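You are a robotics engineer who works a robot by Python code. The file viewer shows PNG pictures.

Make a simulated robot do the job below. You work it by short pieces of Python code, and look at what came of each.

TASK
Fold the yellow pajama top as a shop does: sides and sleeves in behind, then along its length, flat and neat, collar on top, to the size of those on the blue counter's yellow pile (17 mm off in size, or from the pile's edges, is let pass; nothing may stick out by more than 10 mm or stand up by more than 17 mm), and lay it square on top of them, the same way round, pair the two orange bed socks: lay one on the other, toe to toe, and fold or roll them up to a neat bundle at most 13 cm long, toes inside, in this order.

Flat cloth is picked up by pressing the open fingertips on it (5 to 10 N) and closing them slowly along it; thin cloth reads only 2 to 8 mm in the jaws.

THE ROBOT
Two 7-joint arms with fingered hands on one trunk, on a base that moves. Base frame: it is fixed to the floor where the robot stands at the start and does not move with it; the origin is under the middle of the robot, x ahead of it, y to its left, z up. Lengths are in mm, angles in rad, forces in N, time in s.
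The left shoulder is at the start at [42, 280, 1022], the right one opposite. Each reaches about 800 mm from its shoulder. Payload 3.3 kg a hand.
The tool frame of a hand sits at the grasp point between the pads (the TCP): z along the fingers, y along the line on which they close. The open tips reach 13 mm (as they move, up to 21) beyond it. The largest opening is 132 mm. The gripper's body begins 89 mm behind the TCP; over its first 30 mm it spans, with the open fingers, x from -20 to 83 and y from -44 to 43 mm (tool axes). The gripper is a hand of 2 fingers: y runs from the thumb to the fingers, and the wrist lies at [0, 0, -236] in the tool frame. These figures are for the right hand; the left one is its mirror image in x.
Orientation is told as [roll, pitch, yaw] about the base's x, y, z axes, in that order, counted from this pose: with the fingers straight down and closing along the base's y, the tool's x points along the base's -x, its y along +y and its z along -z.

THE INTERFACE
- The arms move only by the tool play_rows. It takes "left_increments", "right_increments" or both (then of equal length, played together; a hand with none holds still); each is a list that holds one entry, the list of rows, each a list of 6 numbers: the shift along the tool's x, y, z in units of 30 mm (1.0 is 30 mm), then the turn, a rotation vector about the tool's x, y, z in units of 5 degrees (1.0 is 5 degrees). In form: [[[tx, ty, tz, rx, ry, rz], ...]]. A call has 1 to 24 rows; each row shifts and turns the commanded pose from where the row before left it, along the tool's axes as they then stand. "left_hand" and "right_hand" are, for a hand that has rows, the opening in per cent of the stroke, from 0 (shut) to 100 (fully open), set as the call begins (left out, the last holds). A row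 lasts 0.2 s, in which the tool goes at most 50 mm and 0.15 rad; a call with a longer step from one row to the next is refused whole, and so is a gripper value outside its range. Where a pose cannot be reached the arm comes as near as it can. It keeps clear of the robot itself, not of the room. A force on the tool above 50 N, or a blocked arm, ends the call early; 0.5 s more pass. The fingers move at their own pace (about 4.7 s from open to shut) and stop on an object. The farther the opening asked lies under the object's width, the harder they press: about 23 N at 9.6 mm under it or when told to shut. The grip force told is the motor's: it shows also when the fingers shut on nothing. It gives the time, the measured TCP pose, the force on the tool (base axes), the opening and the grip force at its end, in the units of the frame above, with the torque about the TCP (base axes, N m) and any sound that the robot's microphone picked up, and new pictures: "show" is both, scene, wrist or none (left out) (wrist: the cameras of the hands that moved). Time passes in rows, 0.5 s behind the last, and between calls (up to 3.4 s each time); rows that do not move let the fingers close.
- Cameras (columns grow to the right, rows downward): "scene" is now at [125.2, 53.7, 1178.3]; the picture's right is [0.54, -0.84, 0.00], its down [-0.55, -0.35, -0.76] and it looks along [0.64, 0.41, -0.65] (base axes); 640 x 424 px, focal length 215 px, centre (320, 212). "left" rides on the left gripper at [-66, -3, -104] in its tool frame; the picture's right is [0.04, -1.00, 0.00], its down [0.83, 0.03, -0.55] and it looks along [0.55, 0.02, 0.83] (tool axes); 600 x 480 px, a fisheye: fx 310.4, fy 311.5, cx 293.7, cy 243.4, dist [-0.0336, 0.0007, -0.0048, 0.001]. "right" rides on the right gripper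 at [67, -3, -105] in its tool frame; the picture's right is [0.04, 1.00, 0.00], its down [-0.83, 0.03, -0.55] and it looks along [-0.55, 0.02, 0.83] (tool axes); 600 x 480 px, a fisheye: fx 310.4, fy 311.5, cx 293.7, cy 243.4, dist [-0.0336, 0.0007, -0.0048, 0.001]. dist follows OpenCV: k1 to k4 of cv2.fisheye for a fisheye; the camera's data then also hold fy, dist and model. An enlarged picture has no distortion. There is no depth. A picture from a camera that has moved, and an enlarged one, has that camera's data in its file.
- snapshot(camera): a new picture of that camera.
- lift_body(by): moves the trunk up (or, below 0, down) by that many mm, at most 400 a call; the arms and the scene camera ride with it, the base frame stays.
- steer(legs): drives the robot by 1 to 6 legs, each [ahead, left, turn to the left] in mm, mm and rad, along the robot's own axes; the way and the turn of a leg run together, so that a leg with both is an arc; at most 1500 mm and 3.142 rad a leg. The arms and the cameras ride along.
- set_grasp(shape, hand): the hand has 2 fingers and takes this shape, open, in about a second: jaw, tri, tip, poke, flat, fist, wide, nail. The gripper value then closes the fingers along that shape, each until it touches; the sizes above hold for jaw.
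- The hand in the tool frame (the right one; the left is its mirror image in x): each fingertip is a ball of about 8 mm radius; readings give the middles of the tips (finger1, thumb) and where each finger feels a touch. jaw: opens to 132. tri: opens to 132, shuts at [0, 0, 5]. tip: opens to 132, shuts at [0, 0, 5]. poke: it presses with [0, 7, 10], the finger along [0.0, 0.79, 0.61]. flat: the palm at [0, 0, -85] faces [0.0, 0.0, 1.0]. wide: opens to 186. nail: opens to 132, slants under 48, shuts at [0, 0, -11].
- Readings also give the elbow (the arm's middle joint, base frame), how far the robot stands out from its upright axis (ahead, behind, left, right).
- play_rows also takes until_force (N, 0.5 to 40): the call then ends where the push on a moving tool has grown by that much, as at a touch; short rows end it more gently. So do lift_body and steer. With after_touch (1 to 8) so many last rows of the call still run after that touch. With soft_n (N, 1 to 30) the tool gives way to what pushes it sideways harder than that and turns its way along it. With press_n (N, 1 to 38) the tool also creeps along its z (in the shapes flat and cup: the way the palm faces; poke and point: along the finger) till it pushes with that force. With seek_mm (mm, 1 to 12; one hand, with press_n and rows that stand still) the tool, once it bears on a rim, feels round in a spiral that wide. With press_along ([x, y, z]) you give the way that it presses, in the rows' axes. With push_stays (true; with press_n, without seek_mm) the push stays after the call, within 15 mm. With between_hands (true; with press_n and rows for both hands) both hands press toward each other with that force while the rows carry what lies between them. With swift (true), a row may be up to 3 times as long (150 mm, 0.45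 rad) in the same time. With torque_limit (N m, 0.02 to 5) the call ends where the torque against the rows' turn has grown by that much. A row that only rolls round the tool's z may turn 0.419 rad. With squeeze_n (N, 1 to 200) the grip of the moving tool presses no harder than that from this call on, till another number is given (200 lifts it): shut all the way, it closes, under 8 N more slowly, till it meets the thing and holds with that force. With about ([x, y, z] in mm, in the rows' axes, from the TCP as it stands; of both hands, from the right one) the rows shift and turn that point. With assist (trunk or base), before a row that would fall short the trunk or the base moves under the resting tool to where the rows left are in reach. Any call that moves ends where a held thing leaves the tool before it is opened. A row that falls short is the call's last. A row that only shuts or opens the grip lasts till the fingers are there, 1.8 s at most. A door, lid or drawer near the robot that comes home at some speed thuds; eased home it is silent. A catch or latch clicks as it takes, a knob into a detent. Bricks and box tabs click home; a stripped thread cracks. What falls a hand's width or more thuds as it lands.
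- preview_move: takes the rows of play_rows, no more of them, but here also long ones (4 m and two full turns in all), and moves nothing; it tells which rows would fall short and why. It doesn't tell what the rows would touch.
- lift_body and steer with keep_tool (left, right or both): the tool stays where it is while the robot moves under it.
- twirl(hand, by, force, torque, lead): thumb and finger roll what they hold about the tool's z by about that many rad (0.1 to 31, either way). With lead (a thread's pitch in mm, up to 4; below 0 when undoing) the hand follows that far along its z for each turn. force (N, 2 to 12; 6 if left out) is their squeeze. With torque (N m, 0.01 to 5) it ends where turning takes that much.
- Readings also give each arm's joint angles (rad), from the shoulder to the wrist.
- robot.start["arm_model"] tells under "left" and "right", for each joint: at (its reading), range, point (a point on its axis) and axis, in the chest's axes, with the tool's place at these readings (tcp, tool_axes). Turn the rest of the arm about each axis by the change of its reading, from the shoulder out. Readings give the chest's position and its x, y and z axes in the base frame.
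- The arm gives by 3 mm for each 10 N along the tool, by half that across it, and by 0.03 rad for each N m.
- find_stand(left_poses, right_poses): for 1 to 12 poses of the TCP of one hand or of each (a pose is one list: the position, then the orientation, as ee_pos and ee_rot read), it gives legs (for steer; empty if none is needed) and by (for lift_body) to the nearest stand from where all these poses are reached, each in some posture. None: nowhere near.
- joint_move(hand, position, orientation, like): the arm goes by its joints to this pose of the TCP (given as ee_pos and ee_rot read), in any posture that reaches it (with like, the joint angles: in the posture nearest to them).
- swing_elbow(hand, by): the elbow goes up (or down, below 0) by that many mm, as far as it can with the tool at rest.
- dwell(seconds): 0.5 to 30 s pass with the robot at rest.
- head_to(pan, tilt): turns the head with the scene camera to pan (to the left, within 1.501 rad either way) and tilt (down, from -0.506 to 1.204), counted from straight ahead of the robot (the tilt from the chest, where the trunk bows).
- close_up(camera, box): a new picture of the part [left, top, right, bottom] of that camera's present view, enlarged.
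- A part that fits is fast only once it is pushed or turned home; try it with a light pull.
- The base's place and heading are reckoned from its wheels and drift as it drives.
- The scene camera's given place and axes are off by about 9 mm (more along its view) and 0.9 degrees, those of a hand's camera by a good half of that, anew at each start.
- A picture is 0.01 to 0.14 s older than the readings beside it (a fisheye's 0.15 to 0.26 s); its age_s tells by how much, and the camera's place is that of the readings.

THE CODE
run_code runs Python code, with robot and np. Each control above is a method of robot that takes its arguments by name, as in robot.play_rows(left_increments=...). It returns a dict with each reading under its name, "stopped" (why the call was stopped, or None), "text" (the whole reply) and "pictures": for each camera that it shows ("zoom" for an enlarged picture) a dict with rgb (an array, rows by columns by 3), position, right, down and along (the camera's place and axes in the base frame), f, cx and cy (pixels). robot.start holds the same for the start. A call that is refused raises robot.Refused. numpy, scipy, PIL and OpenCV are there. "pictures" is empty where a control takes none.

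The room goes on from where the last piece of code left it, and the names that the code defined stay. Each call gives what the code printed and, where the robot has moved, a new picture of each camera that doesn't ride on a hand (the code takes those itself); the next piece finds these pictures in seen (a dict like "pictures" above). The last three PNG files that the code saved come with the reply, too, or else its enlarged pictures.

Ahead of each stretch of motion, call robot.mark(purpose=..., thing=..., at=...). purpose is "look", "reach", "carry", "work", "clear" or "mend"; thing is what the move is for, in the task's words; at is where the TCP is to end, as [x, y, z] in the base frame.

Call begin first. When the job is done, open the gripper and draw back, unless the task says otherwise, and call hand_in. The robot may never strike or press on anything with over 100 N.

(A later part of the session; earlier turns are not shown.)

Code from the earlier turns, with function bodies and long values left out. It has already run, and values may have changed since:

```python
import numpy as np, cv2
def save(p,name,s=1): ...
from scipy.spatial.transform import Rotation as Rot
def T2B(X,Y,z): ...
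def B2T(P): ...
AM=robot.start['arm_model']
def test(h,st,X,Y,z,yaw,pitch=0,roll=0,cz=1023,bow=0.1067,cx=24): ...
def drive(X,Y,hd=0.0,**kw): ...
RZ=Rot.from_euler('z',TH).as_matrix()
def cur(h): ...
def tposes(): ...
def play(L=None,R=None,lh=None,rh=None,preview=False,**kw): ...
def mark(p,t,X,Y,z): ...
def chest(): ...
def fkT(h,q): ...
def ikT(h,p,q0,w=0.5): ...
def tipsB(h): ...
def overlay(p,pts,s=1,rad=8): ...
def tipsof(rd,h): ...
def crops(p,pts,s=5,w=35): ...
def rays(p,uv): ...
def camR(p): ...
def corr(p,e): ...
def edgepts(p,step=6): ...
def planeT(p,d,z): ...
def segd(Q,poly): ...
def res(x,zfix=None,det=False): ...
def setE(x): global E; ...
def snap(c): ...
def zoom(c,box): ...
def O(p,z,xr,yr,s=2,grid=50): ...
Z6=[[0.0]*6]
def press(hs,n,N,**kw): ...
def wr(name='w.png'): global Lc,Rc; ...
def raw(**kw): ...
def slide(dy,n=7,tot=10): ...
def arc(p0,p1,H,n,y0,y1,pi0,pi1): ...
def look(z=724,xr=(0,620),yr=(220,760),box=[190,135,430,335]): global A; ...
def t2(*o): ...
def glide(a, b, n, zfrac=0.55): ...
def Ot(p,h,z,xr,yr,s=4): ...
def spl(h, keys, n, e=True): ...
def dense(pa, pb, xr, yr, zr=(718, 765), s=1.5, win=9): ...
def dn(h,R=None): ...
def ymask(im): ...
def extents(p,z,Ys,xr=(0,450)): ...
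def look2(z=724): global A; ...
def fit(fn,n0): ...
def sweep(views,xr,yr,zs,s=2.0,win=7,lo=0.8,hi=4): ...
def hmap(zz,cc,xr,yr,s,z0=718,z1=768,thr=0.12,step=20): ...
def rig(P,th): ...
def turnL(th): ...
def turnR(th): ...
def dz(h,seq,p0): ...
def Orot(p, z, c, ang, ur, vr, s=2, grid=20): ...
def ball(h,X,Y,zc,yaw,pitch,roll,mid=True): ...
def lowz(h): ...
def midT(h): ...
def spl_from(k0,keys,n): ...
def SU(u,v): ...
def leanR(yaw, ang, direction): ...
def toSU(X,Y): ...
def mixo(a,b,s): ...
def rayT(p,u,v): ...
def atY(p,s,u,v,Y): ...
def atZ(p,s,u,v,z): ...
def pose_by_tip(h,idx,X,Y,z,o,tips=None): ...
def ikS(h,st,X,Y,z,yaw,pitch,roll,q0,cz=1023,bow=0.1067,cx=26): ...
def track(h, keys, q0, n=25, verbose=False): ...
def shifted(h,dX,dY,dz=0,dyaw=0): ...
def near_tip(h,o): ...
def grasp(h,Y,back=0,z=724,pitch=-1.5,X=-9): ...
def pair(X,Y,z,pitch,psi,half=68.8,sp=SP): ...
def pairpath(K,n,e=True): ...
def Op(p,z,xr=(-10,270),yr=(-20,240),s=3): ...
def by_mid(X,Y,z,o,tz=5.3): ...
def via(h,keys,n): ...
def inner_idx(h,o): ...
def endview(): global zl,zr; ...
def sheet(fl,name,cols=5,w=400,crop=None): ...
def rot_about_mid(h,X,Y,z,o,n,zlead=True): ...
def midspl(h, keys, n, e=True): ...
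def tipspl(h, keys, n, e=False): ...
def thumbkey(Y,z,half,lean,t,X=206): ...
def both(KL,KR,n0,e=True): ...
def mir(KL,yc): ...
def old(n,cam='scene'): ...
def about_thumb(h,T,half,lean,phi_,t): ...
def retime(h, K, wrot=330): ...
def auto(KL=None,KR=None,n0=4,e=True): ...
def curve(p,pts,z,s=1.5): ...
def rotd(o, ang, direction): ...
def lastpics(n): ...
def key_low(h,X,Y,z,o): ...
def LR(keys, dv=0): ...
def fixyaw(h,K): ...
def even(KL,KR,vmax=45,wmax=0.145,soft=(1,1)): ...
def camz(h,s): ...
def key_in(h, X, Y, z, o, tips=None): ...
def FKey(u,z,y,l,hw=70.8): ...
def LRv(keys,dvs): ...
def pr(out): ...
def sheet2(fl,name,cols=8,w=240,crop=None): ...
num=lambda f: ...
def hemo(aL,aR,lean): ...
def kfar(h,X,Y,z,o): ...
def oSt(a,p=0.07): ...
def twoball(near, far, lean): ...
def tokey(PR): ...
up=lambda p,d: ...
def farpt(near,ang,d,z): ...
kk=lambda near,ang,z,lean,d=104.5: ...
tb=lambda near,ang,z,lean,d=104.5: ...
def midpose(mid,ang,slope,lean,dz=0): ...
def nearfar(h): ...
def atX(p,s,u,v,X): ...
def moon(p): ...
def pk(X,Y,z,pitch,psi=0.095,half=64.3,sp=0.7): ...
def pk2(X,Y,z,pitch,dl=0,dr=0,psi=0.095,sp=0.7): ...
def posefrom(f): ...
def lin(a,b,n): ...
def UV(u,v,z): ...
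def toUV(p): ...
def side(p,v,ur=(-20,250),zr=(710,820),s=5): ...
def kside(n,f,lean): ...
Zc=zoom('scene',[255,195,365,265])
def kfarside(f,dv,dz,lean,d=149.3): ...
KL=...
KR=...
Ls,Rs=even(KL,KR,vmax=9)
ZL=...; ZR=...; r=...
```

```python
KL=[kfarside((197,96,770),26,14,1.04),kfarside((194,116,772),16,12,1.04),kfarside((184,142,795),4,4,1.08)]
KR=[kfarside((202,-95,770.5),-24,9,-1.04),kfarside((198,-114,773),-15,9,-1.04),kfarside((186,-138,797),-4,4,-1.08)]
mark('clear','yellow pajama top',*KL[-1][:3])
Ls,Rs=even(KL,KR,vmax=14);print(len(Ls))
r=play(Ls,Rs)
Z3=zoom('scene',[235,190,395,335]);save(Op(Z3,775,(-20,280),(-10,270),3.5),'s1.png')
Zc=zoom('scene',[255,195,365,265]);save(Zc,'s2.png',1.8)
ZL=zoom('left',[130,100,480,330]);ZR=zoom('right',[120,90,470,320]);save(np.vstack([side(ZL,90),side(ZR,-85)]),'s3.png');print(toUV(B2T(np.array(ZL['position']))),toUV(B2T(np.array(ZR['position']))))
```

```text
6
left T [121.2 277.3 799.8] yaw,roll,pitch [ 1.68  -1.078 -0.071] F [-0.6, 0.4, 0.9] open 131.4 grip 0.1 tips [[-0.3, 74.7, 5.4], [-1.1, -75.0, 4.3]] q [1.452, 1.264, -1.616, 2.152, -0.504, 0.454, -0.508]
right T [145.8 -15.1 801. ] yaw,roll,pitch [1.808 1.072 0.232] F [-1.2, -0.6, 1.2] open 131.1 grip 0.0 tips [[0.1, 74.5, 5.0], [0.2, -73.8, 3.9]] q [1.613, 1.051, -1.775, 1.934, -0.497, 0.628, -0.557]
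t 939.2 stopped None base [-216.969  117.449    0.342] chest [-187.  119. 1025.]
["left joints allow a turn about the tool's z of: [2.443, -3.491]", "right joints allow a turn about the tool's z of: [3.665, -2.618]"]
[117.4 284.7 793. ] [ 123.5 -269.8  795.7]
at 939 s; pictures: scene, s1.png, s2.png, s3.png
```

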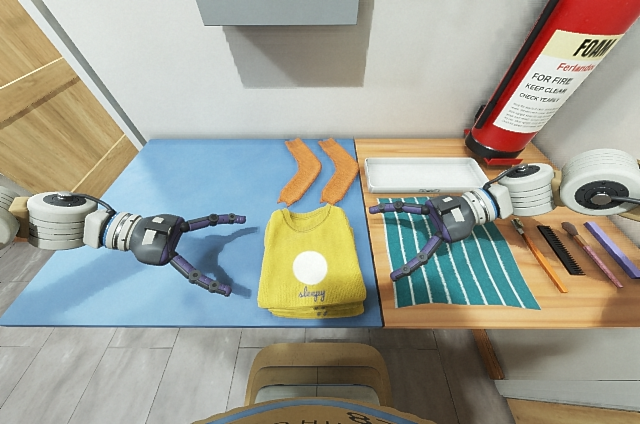

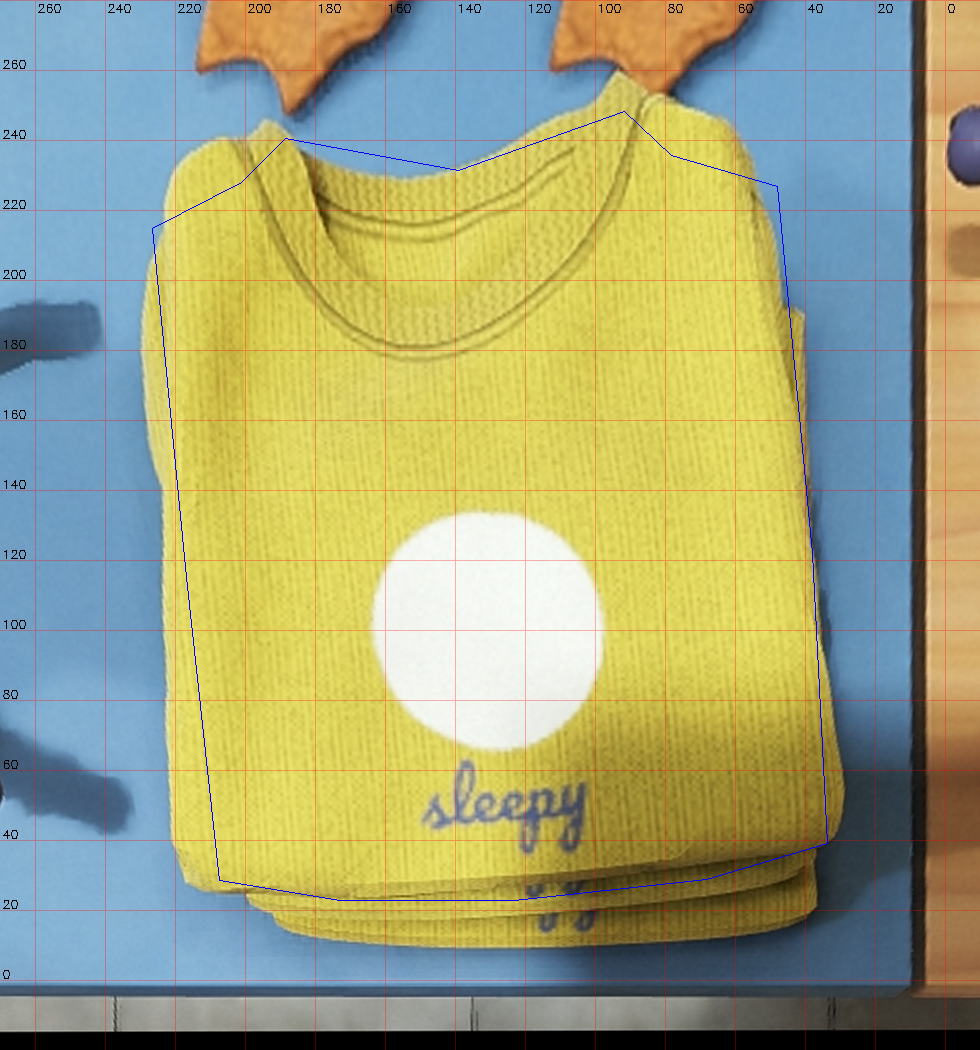

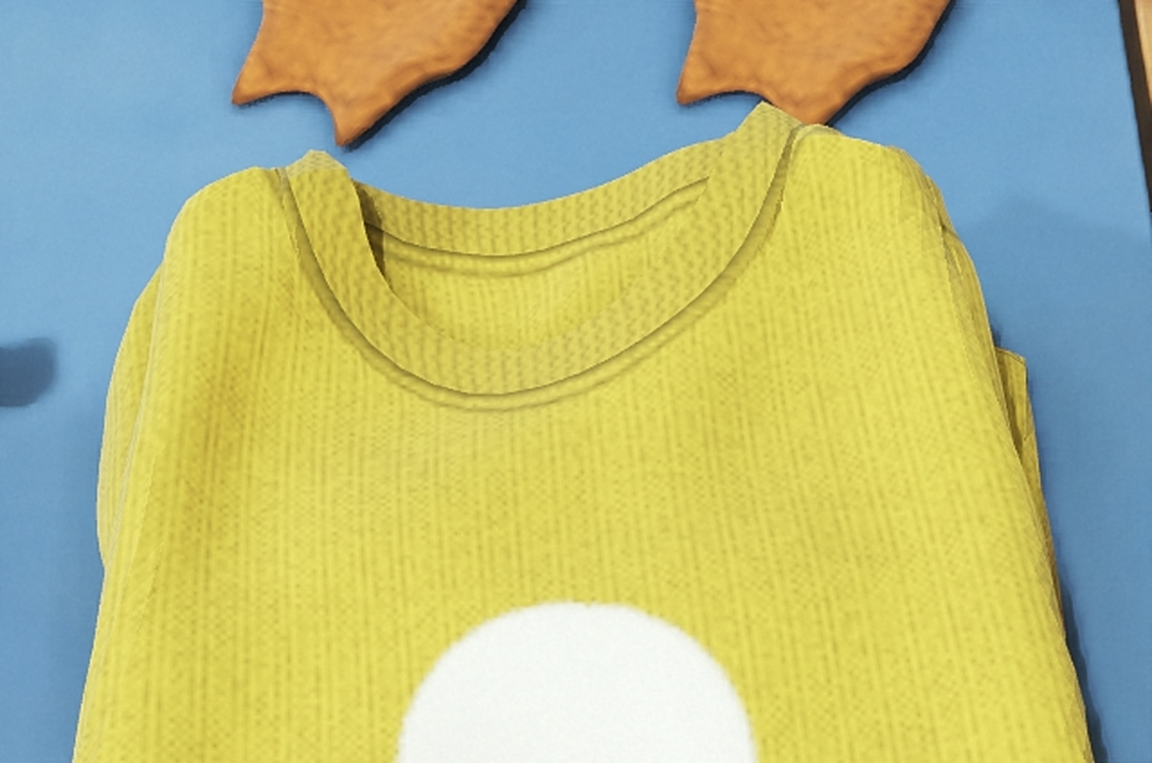

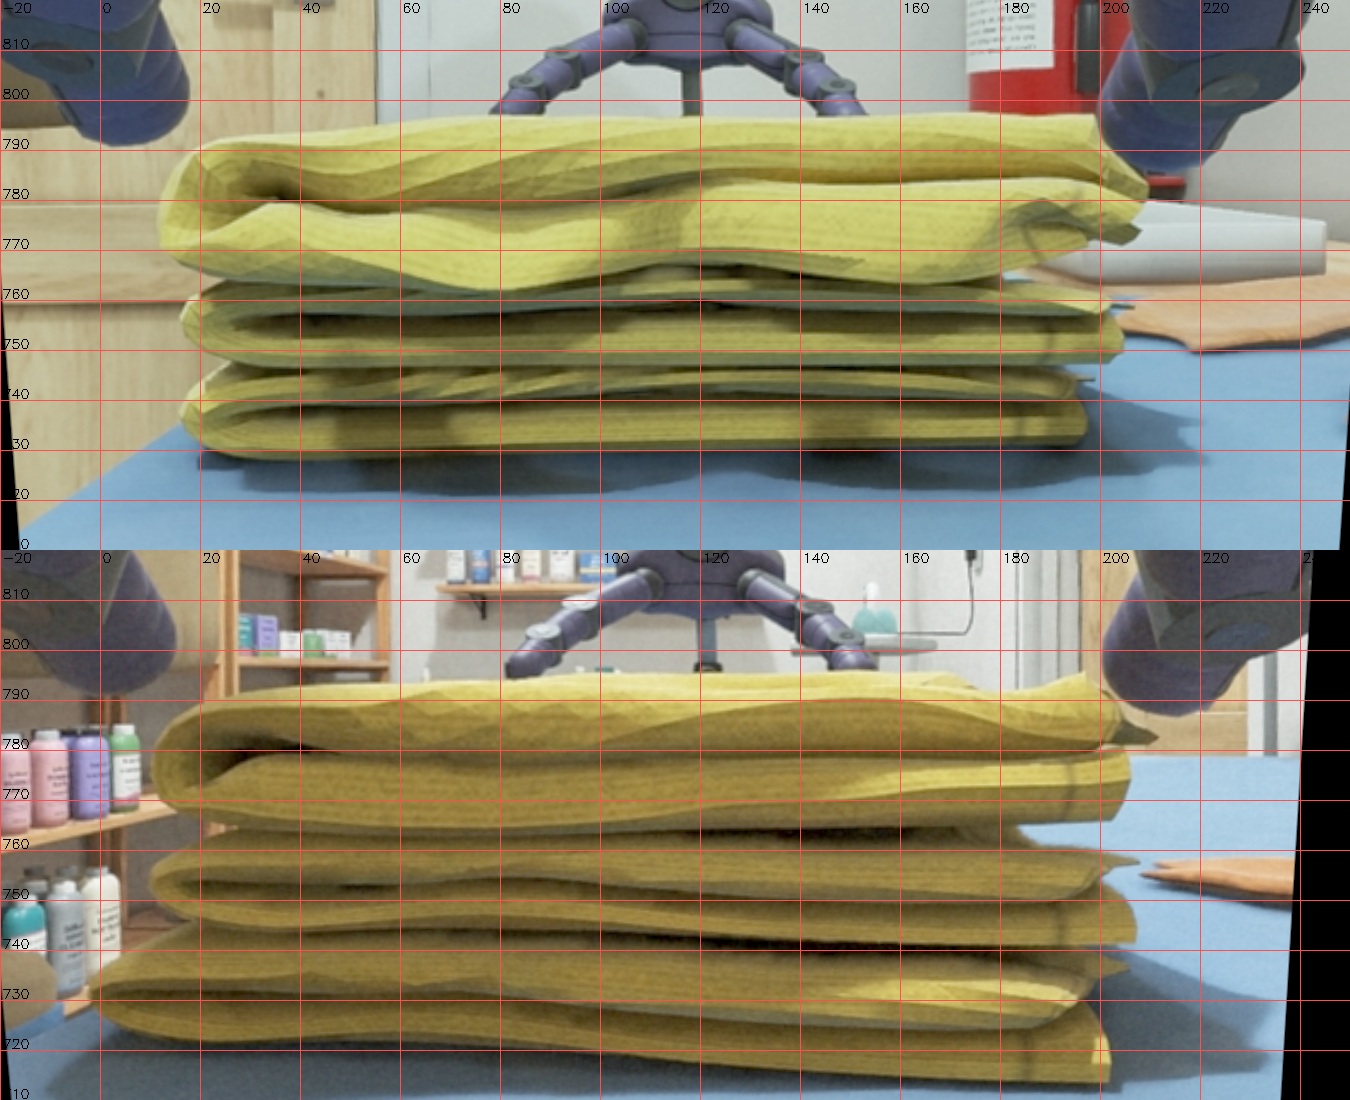

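```python
KL=[kfarside((163,122,771),8,12,1.06),kfarside((160,109,764),12,14,1.04),kfarside((160,101,766),18,14,1.04),kfarside((160,95,770),22,14,1.04),kfarside((160,88,770.5),26,14,1.04)]
mark('work','yellow pajama top',*KL[-1][:3])
Ls,_=even(KL,None,vmax=10);print(len(Ls))
r=play(Ls,None)
KL=[kfarside((160,100,770),22,14,1.04),kfarside((163,118,773),14,12,1.04),kfarside((184,142,795),4,4,1.08)]
mark('clear','yellow pajama top',*KL[-1][:3])
Ls,_=even(KL,None,vmax=14)
r=play(Ls,None)
Z3=zoom('scene',[235,190,395,335]);save(Op(Z3,775,(-20,280),(-10,270),3.5),'s1.png')
ZL=zoom('left',[130,100,480,330]);ZR=zoom('right',[120,90,470,320]);save(np.vstack([side(ZL,90),side(ZR,-85)]),'s3.png');print(toUV(B2T(np.array(ZL['position']))))
```

```text
8
left T [102.  232.8 779.7] yaw,roll,pitch [ 1.378 -1.028  0.263] F [-0.5, 0.3, 0.7] open 131.4 grip 0.0 tips [[-0.3, 74.7, 5.4], [-1.1, -75.0, 4.3]] q [1.447, 1.058, -1.627, 2.084, -0.583, 0.463, -0.496]
right T [145.6 -15.2 800.8] yaw,roll,pitch [1.808 1.072 0.232] F [-1.5, -0.6, 0.9] open 131.1 grip 0.0 tips [[0.1, 74.5, 5.0], [0.2, -73.8, 3.9]] q [1.613, 1.052, -1.775, 1.934, -0.499, 0.628, -0.559]
t 941.2 stopped None base [-217.063  117.482    0.342] chest [-187.  119. 1025.]
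["left joints allow a turn about the tool's z of: [2.443, -3.491]"]
left T [120.6 277.1 799.7] yaw,roll,pitch [ 1.667 -1.08  -0.056] F [-0.6, 0.1, 0.5] open 132.0 grip 0.1 tips [[-0.3, 74.7, 5.4], [-0.3, -73.6, 4.9]] q [1.428, 1.26, -1.587, 2.147, -0.517, 0.463, -0.511]
right T [145.8 -15.3 801.4] yaw,roll,pitch [1.808 1.072 0.232] F [-1.3, -0.8, 0.8] open 131.1 grip 0.1 tips [[0.1, 74.5, 5.0], [0.2, -73.8, 3.9]] q [1.614, 1.051, -1.775, 1.932, -0.499, 0.63, -0.557]
t 942.9 stopped None base [-217.063  117.482    0.342] chest [-188.  119. 1025.]
["left joints allow a turn about the tool's z of: [2.443, -3.491]"]
[117.6 284.4 792.6]
at 943 s; pictures: scene, s1.png, s3.png
```

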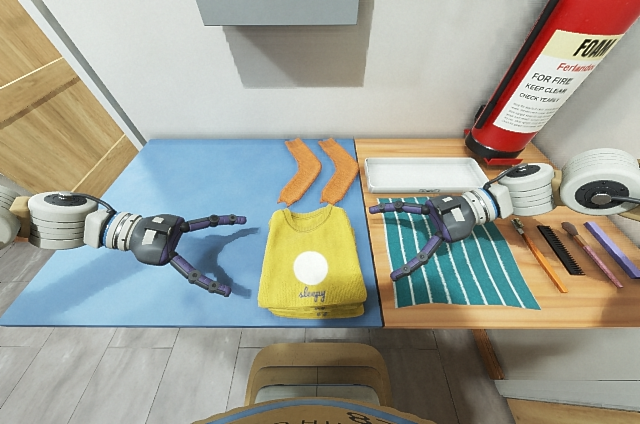

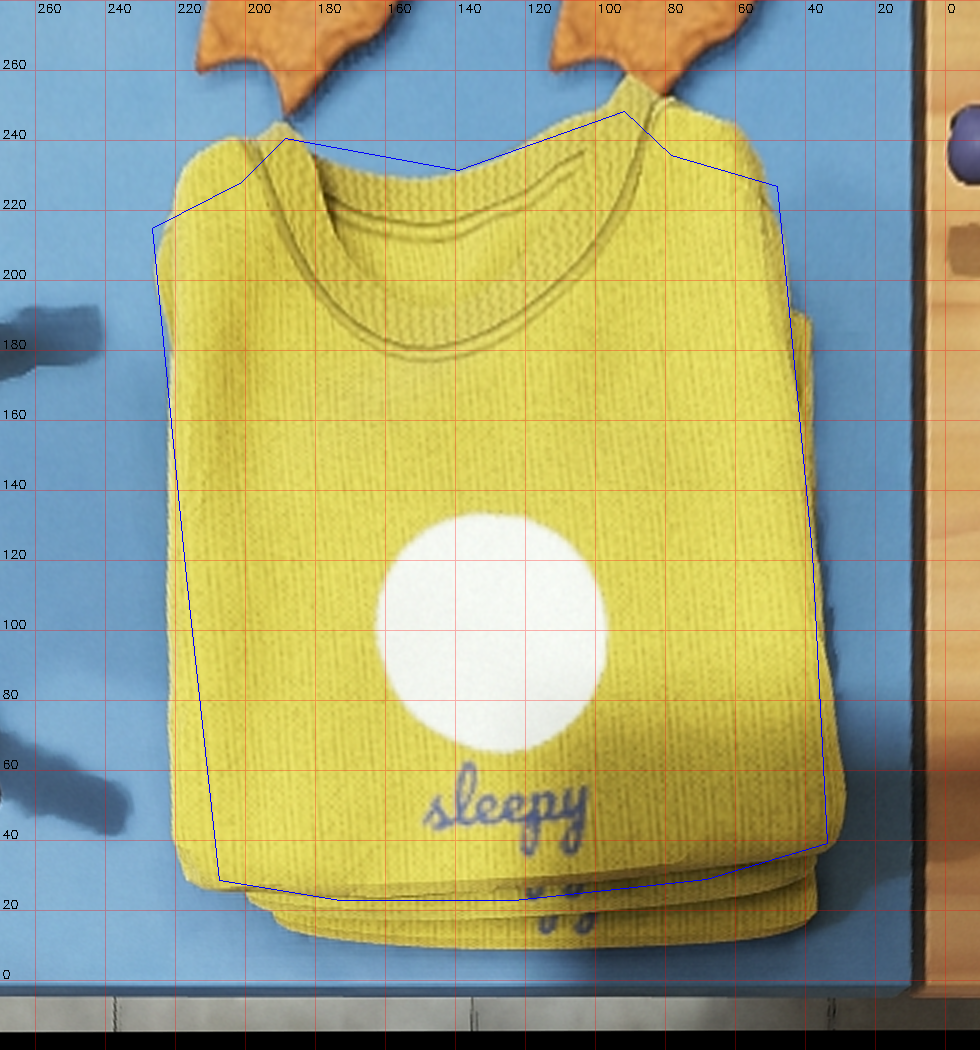

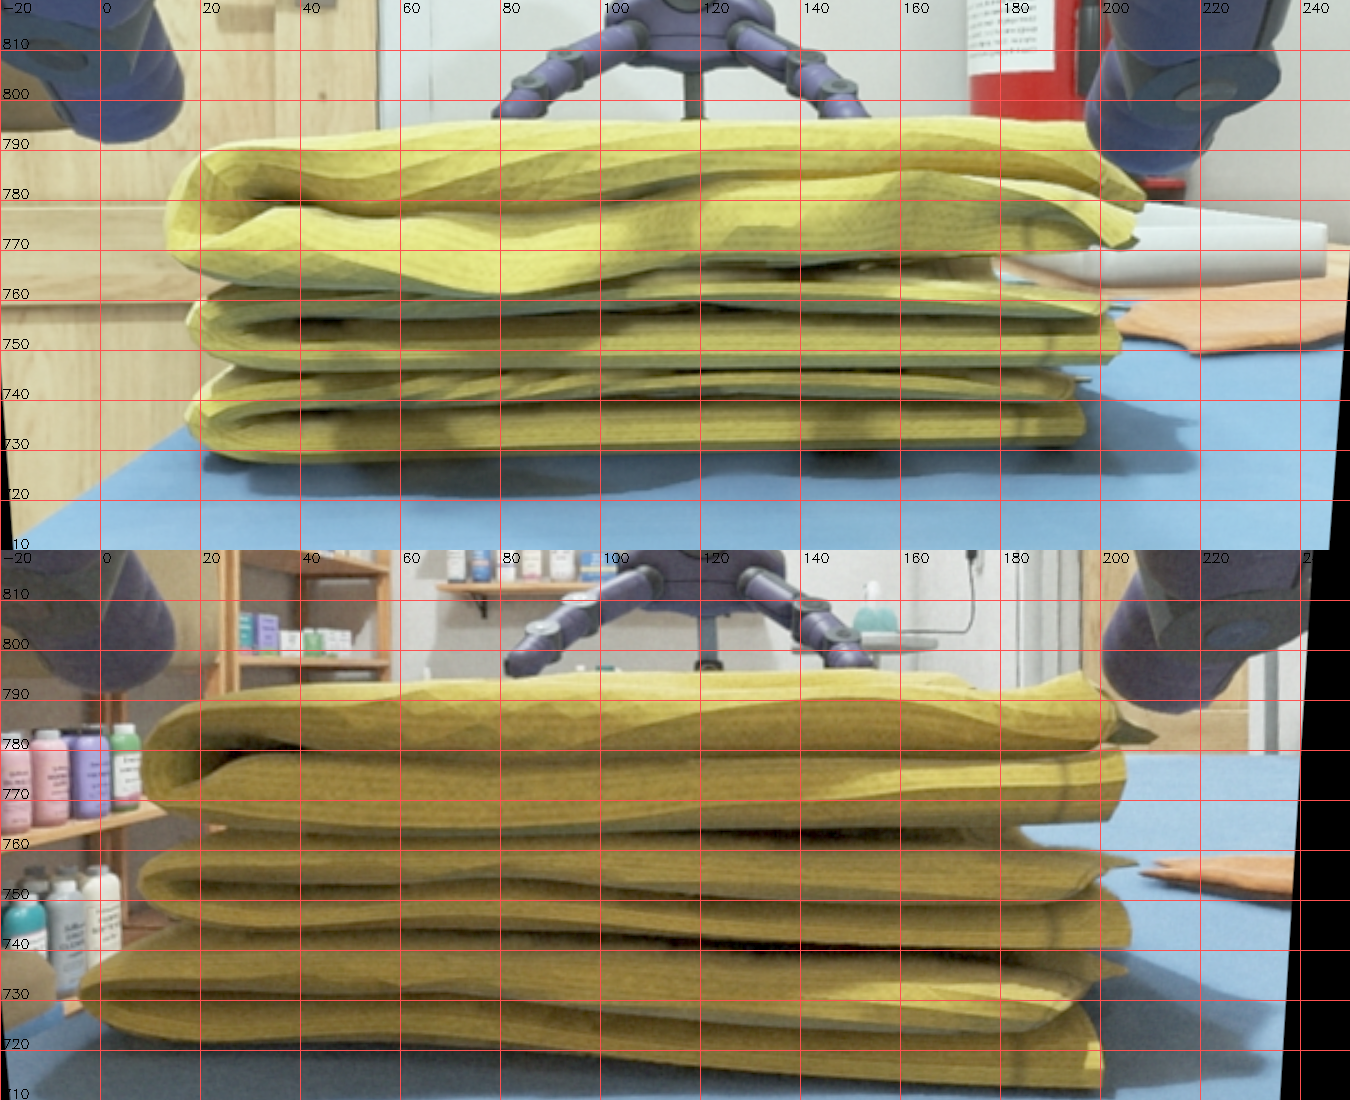

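```python
Zs=zoom('scene',[265,130,385,215]);save(Zs,'s1.png',1.6)
save(O(Zs,725,(260,640),(-40,280),3,20),'s2.png')
```

```text
at 943 s; pictures: s1.png, s2.png
```

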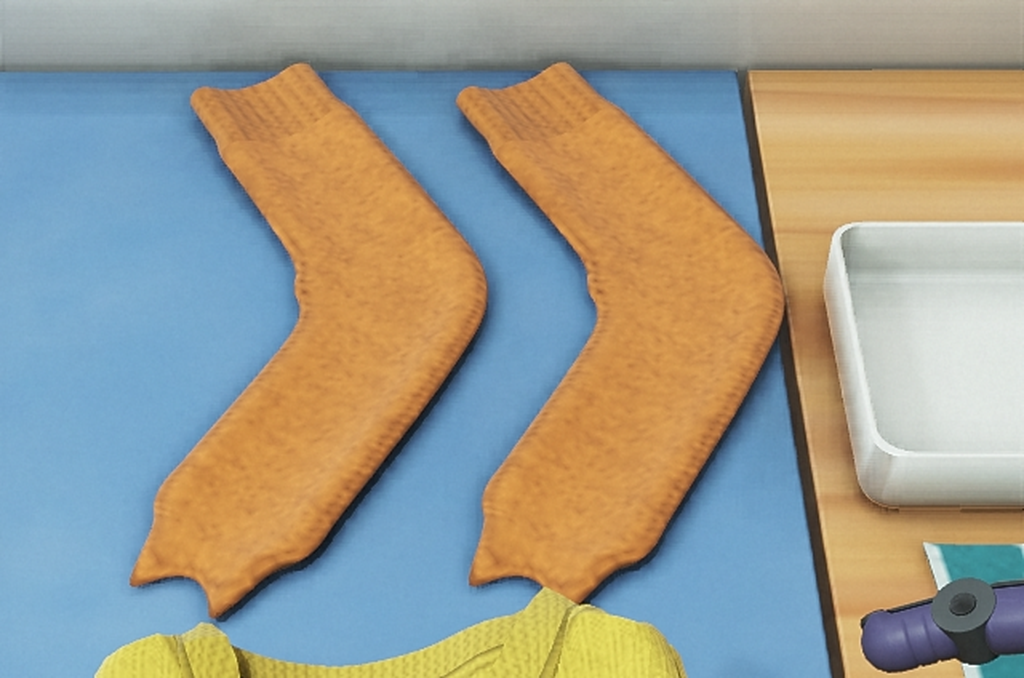

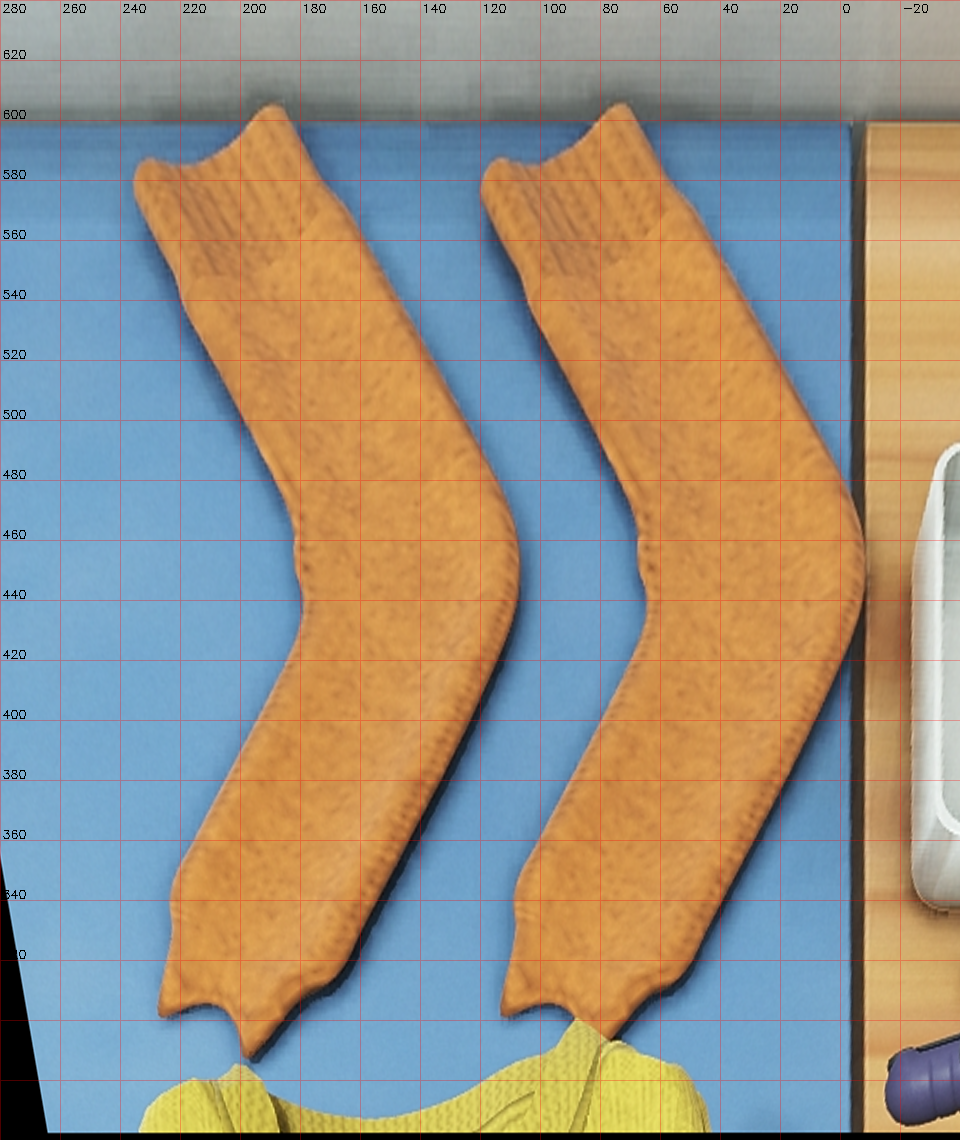

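```python
def sockmask(p,z,xr,yr,s=2):
    im=O(p,z,xr,yr,s,10000).astype(int);r_,g_,b_=im[...,0],im[...,1],im[...,2]
    m=((r_>g_+28)&(g_>b_+25)&(r_>110)).astype(np.uint8)
    return cv2.morphologyEx(m,cv2.MORPH_OPEN,np.ones((3,3),np.uint8))
m=sockmask(Zs,725,(260,640),(95,280))
n,lab,st,ce=cv2.connectedComponentsWithStats(m);k=1+np.argmax(st[1:,4]);print(st[k],'COM',640-ce[k][1]/2,280-ce[k][0]/2)
cn=max(cv2.findContours((lab==k).astype(np.uint8),cv2.RETR_EXTERNAL,cv2.CHAIN_APPROX_NONE)[0],key=len)
SOCK=np.array([(640-y/2,280-x/2) for x,y in cv2.approxPolyDP(cn,2.5,True)[:,0]]);print(SOCK.round())
for st_,X,Y,z,yaw,pt,rl in [((-150,117),318,207,735,1.29,0.08,-0.29),((-150,117),318,92,735,1.29,0.08,-0.29),((-150,117),320,330,1040,1.0,0.15,-0.25),((-150,117),220,350,1030,0,0.3,0),((-150,117),220,620,740,0,0.3,0),((-150,117),220,620,740,0,0.0,0)]:
    print(X,Y,z,test('left',st_,X,Y,z,yaw,pt,rl))
```

```text
[   90    70   256   634 79663] COM 448.479921670035 170.99649774675822
[[605. 188.]
 [604. 193.]
 [596. 198.]
 [587. 209.]
 [584. 215.]
 [586. 231.]
 [580. 235.]
 [573. 234.]
 [548. 221.]
 [534. 216.]
 [472. 184.]
 [464. 182.]
 [451. 182.]
 [442. 178.]
 [432. 179.]
 [418. 184.]
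 [354. 218.]
 [342. 223.]
 [329. 222.]
 [304. 227.]
 [302. 225.]
 [306. 214.]
 [304. 206.]
 [298. 200.]
 [288. 198.]
 [294. 191.]
 [306. 182.]
 [314. 170.]
 [320. 165.]
 [412. 118.]
 [432. 110.]
 [446. 108.]
 [466. 110.]
 [486. 118.]
 [568. 164.]
 [579. 174.]
 [601. 184.]]
318 207 735 (array([ 1.83,  0.19, -1.87,  1.2 , -1.14,  0.45, -0.75]), np.float64(0.0))
318 92 735 (array([ 1.89, -0.21, -2.13,  0.91, -0.89,  0.69, -0.5 ]), np.float64(0.0))
320 330 1040 (array([ 2.62,  0.13, -2.55,  1.07, -1.21,  1.42, -1.32]), np.float64(41.6))
220 350 1030 (array([ 2.78,  0.07, -2.55,  1.41, -1.45,  1.4 , -2.45]), np.float64(38.2))
220 620 740 (array([ 2.08,  0.72, -2.55,  1.13, -1.39,  0.65, -2.93]), np.float64(0.0))
220 620 740 (array([ 2.09,  1.17, -2.08,  1.58, -1.45,  0.16, -2.76]), np.float64(0.0))
at 943 s; pictures: none, as the robot has not moved
```

```python
def Rlean(psi,along,side):
    # closing direction at angle psi from +X (thumb toward that direction); along>0: wrist toward the finger (toe) side; side>0: wrist to the left of psi
    d=np.array([np.cos(psi),np.sin(psi),0]);nn=np.array([-np.sin(psi),np.cos(psi),0])
    R0=np.column_stack([np.cross(-d,[0,0,-1]),-d,[0,0,-1]])
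    return RZ@Rot.from_rotvec(-along*nn).as_matrix()@Rot.from_rotvec(-side*d).as_matrix()@R0
def ksock(X,Y,z,psi,along,side):
    R=Rlean(psi,along,side);return tokey((T2B(X,Y,z)-R@np.array([0,0,5.3]),R))
for a in [(318,207,730,-0.27,0,0.25),(318,92,730,-0.27,0,0.25),(320,200,900,-0.5,0.5,0.25),(300,330,1010,-0.9,0.8,0.2),(220,350,1010,-1.57,0.8,0.2),(220,350,1010,-1.57,0.8,0.0),(220,480,880,-1.57,0.6,0.2),(220,620,740,-1.57,0.15,0.2),(380,420,1010,0,0.8,0.2),(100,420,740,0,0.15,0.2)]:
    k=ksock(*a);print(a,np.round(k[3:],2),test('left',(-150,117),*k))
print(np.round(AM['left']['range'],2))
```

```text
(318, 207, 730, -0.27, 0, 0.25) [ 1.29  0.07 -0.24] (array([ 1.84,  0.15, -1.89,  1.19, -1.16,  0.43, -0.74]), np.float64(0.0))
(318, 92, 730, -0.27, 0, 0.25) [ 1.29  0.07 -0.24] (array([ 1.9 , -0.26, -2.19,  0.88, -0.88,  0.72, -0.47]), np.float64(0.0))
(320, 200, 900, -0.5, 0.5, 0.25) [ 1.08 -0.33 -0.46] (array([ 1.98,  0.5 , -1.44,  1.75, -1.26,  0.14, -0.77]), np.float64(0.0))
(300, 330, 1010, -0.9, 0.8, 0.2) [ 0.74 -0.39 -0.74] (array([ 2.04,  0.97, -1.24,  1.71, -1.32,  0.55, -1.5 ]), np.float64(0.0))
(220, 350, 1010, -1.57, 0.8, 0.2) [-0.2   0.28 -0.78] (array([ 2.7 ,  0.81, -2.45,  1.61, -0.63,  1.36, -1.9 ]), np.float64(0.0))
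(220, 350, 1010, -1.57, 0.8, 0.0) [ 0.  -0.  -0.8] (array([ 2.19,  1.03, -1.4 ,  1.7 , -1.45,  0.91, -2.11]), np.float64(0.0))
(220, 480, 880, -1.57, 0.6, 0.2) [-0.13  0.24 -0.59] (array([ 2.46,  0.83, -2.55,  1.37, -1.33,  1.19, -2.83]), np.float64(0.0))
(220, 620, 740, -1.57, 0.15, 0.2) [-0.03  0.2  -0.15] (array([ 2.15,  0.86, -2.55,  1.19, -1.3 ,  0.69, -2.97]), np.float64(0.0))
(380, 420, 1010, 0, 0.8, 0.2) [ 1.57 -0.8  -0.2 ] (array([ 2.13,  0.94, -1.31,  1.82, -1.45, -0.07, -0.73]), np.float64(0.0))
(100, 420, 740, 0, 0.15, 0.2) [ 1.57 -0.15 -0.2 ] (array([-0.44,  2.55, -0.14,  2.49, -0.17, -0.01, -0.47]), np.float64(29.7))
[[-1.15  2.97]
 [-0.4   2.57]
 [-2.57  2.57]
 [ 0.03  2.51]
 [-1.47  1.47]
 [-2.01  2.01]
 [-3.    3.  ]]
at 943 s; pictures: none, as the robot has not moved
```

```python
mark('reach','orange bed sock',318,207,730)
r=drive(-150,92);tposes()
m0=tokey(cur('left'))
PSI=-0.27
KL=[(m0[0]+15,m0[1]+8,835,1.62,-0.05,-0.9),(280,240,850,1.45,0.0,-0.5),ksock(318,207,800,PSI,0.0,0.14),ksock(318,207,772,PSI,0.03,0.12)]
Ls,_=even(KL,None,vmax=14,wmax=0.09);print(len(Ls))
r=play(Ls,None,preview=True)
```

```text
left T [189.  250.1 799.6] yaw,roll,pitch [ 1.657 -1.08  -0.047] F [-0.4, 0.3, 0.2] open 132.0 grip 0.1 tips [[-0.3, 74.7, 5.4], [-0.3, -73.6, 4.9]] q [1.428, 1.26, -1.587, 2.145, -0.517, 0.463, -0.511]
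right T [212.7 -42.3 801.3] yaw,roll,pitch [1.801 1.073 0.227] F [-1.6, -0.7, 1.2] open 131.1 grip 0.1 tips [[0.1, 74.5, 5.0], [0.2, -73.8, 3.9]] q [1.614, 1.051, -1.775, 1.932, -0.499, 0.63, -0.557]
t 944.3 stopped None base [-145.201   95.165    0.336] chest [-120.   94. 1025.]
18
every row is in reach
left fingertips at the last pose, as now bent (base frame): [[572.0, 324.0, 770.0], [720.0, 334.0, 774.0]]
at 944 s; pictures: scene
```

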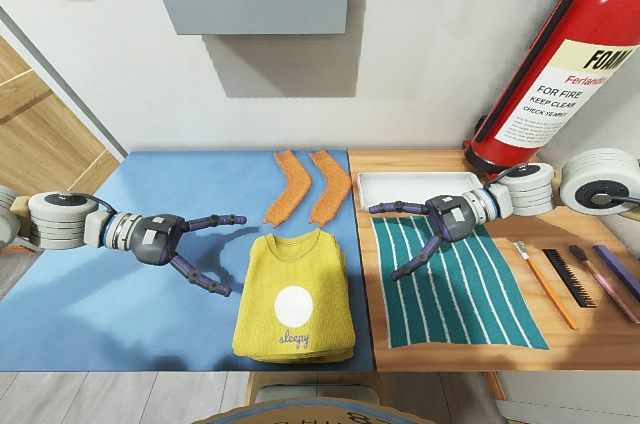

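```python
r=play(Ls,None,lh=27)
print([B2T(t).round(1) for t in tipsB('left')])
Lc=snap('left');save(Ot(Lc,'left',725,(250,420),(60,270),4),'s1.png');save(Lc,'s2.png',1.3)
Zs=zoom('scene',[240,140,370,240]);save(O(Zs,725,(260,640),(-40,280),2.5,20),'s3.png')
```

```text
left T [317.5 208.  777.1] yaw,roll,pitch [ 1.299 -0.124  0.004] F [0.5, 0.5, 0.2] open 37.2 grip 0.1 tips [[-0.3, 26.6, 5.1], [-0.4, -26.0, 4.3]] q [2.025, 0.182, -1.95, 1.395, -1.194, 0.435, -0.593]
right T [212.3 -43.1 801.3] yaw,roll,pitch [1.798 1.074 0.224] F [-1.7, -0.4, 1.0] open 131.1 grip 0.1 tips [[0.1, 74.5, 5.0], [0.2, -73.8, 3.9]] q [1.618, 1.054, -1.773, 1.939, -0.501, 0.628, -0.553]
t 948.9 stopped None base [-145.389   95.231    0.336] chest [-119.   93. 1024.]
["left joints allow a turn about the tool's z of: [2.793, -3.665]"]
[array([292. , 214.8, 771.2]), array([342.7, 200.9, 773.6])]
at 949 s; pictures: scene, s1.png, s2.png, s3.png
```

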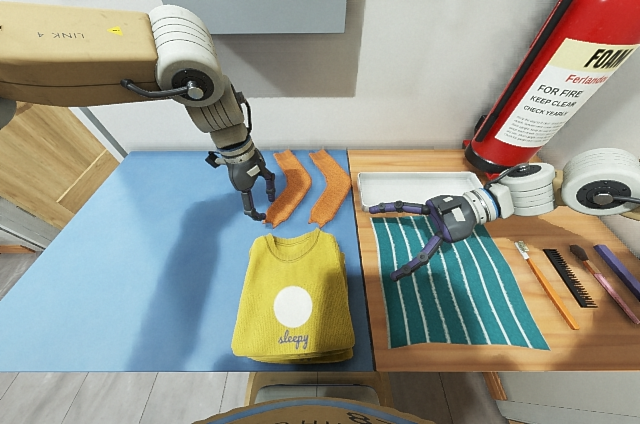

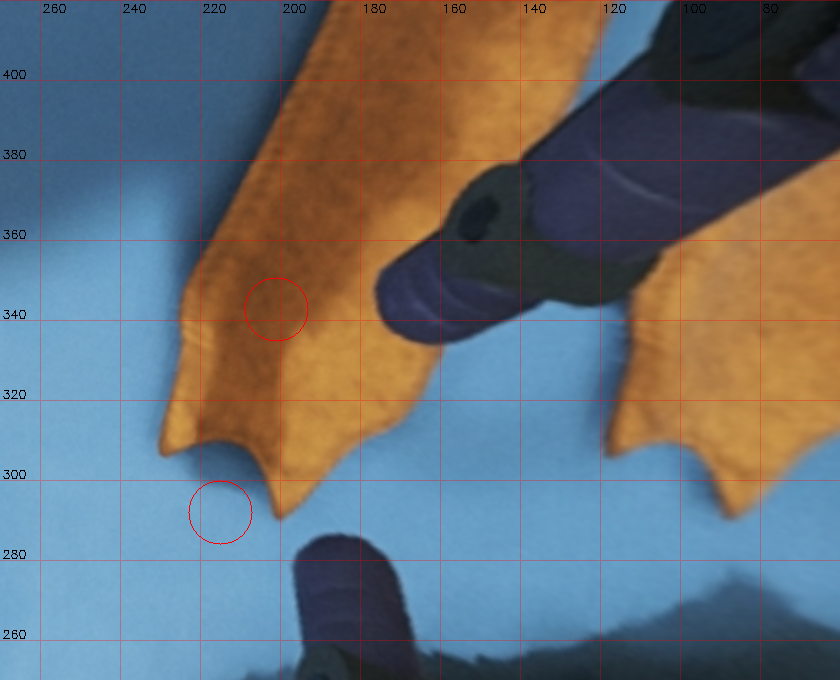

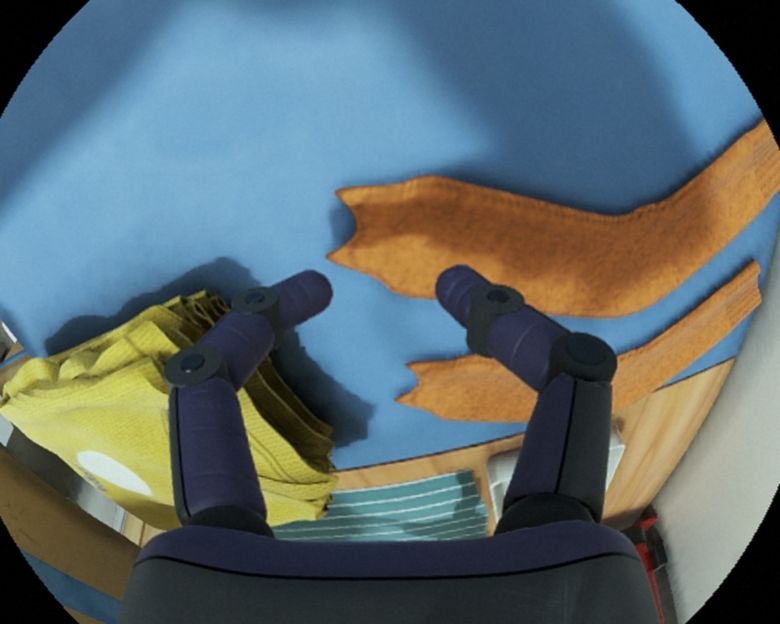

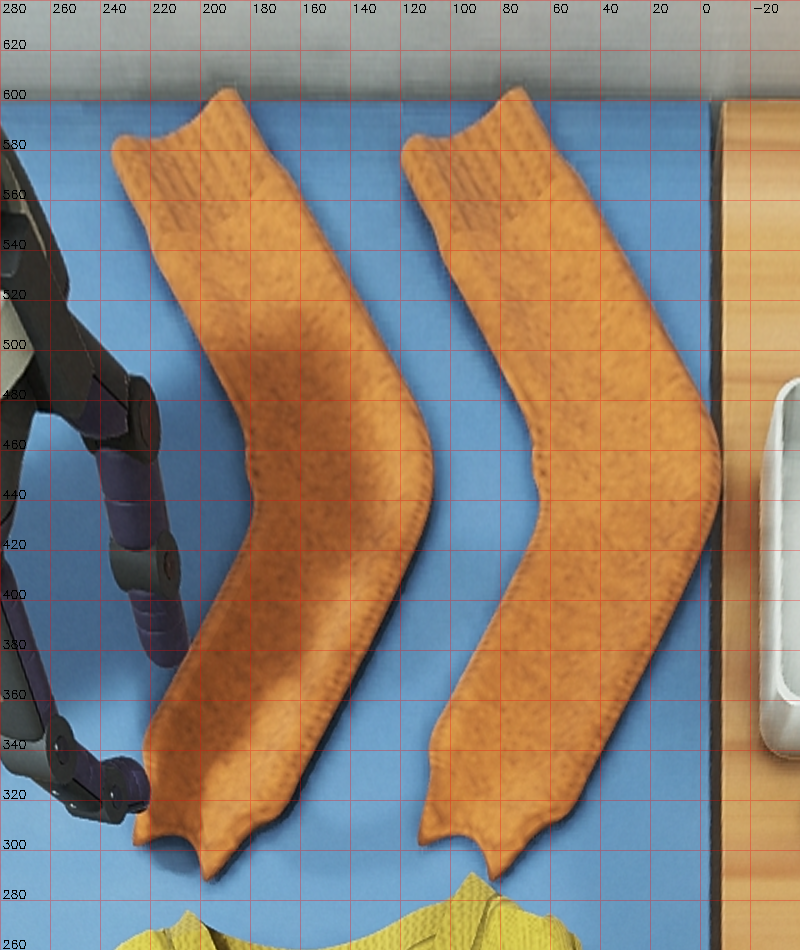

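```python
KL=[ksock(321,208,750,PSI,0.05,0.12),ksock(321.5,208,735,PSI,0.06,0.12)]
Ls,_=even(KL,None,vmax=16);r=play(Ls,None)
r=press(['left'],5,5)
print([B2T(t).round(1) for t in tipsB('left')])
ZL=zoom('left',[170,110,430,300]);save(ZL,'s1.png',1.3)
```

```text
left T [320.6 208.9 739.4] yaw,roll,pitch [ 1.298 -0.13  -0.022] F [0.3, 0.5, 0.3] open 37.2 grip 0.0 tips [[-0.3, 26.6, 5.1], [-0.4, -26.0, 4.3]] q [1.943, 0.197, -1.967, 1.419, -1.133, 0.33, -0.583]
right T [212.3 -43.1 801.3] yaw,roll,pitch [1.798 1.074 0.224] F [-1.7, -0.7, 1.0] open 131.1 grip 0.0 tips [[0.1, 74.5, 5.0], [0.2, -73.8, 3.9]] q [1.618, 1.054, -1.773, 1.939, -0.501, 0.628, -0.553]
t 950.1 stopped None base [-145.389   95.231    0.336] chest [-119.   93. 1024.]
["left joints allow a turn about the tool's z of: [2.793, -3.665]"]
left T [320.9 208.1 735.4] yaw,roll,pitch [ 1.298 -0.13  -0.022] F [-0.6, 0.1, 5.4] open 37.8 grip 0.0 tips [[-0.3, 26.6, 5.1], [-0.4, -26.0, 4.3]] q [1.934, 0.192, -1.97, 1.408, -1.127, 0.326, -0.588]
right T [212.2 -43.2 801.3] yaw,roll,pitch [1.802 1.074 0.227] F [-1.7, -0.6, 0.8] open 131.1 grip 0.2 tips [[0.1, 74.5, 5.0], [0.2, -73.8, 3.9]] q [1.616, 1.054, -1.773, 1.937, -0.501, 0.628, -0.555]
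t 951.3 stopped None base [-145.389   95.231    0.336] chest [-120.   92. 1024.]
["left joints allow a turn about the tool's z of: [2.793, -3.665]"]
[array([295.5, 214.9, 728.8]), array([346.1, 201. , 732.5])]
at 951 s; pictures: scene, s1.png
```

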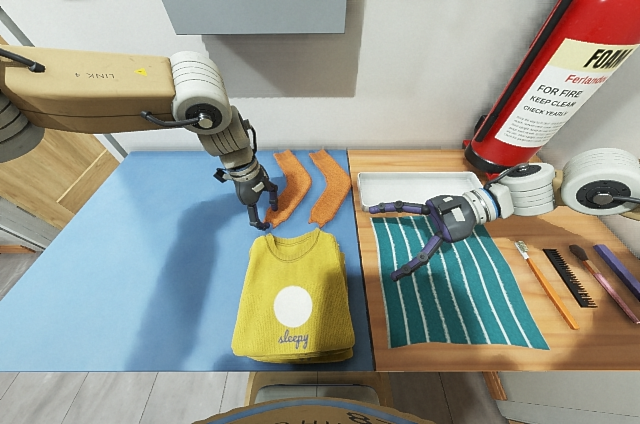

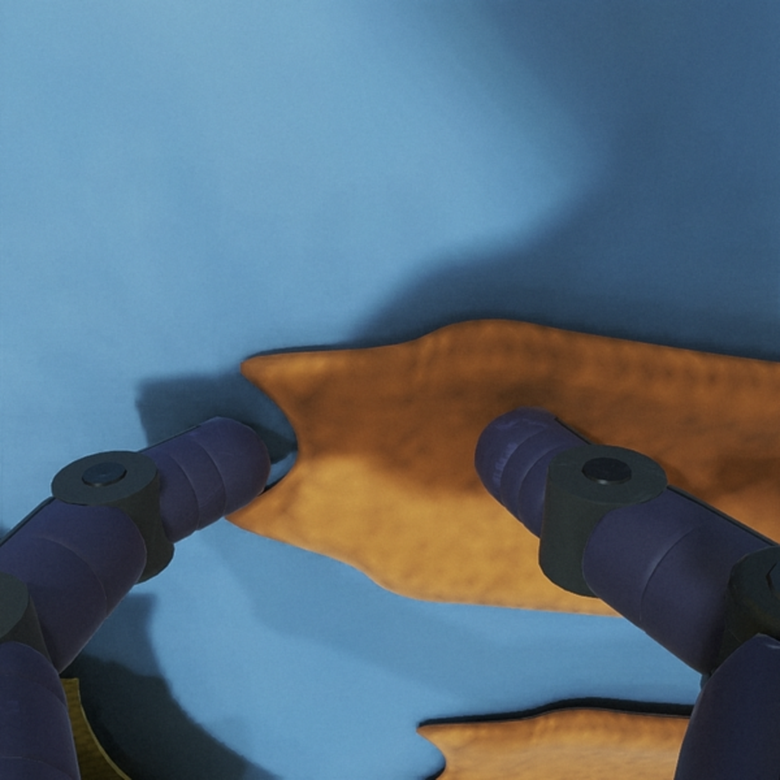

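```python
r=raw(left_increments=[Z6*9],left_hand=0.0,press_n=5)
print([B2T(t).round(1) for t in tipsB('left')])
ZL=zoom('left',[170,110,430,300]);save(ZL,'s1.png',1.3)
Zs=zoom('scene',[230,140,360,240]);save(Zs,'s2.png',1.4)
```

```text
left T [321.4 207.8 735.9] yaw,roll,pitch [ 1.298 -0.131 -0.024] F [0.9, 0.3, 4.2] open 0.0 grip 23.1 tips [[-0.3, 11.9, 5.8], [0.1, -5.0, 5.2]] q [1.934, 0.194, -1.969, 1.412, -1.127, 0.321, -0.585]
right T [212.5 -43.2 801.2] yaw,roll,pitch [1.798 1.074 0.224] F [-1.6, -0.6, 0.8] open 131.1 grip 0.1 tips [[0.1, 74.5, 5.0], [0.2, -73.8, 3.9]] q [1.616, 1.054, -1.773, 1.937, -0.501, 0.628, -0.553]
t 955.1 stopped None base [-145.389   95.231    0.336] chest [-119.   92. 1024.]
[]
[array([310.2, 210.5, 729.4]), array([326.3, 205.7, 731.1])]
at 955 s; pictures: scene, s1.png, s2.png
```

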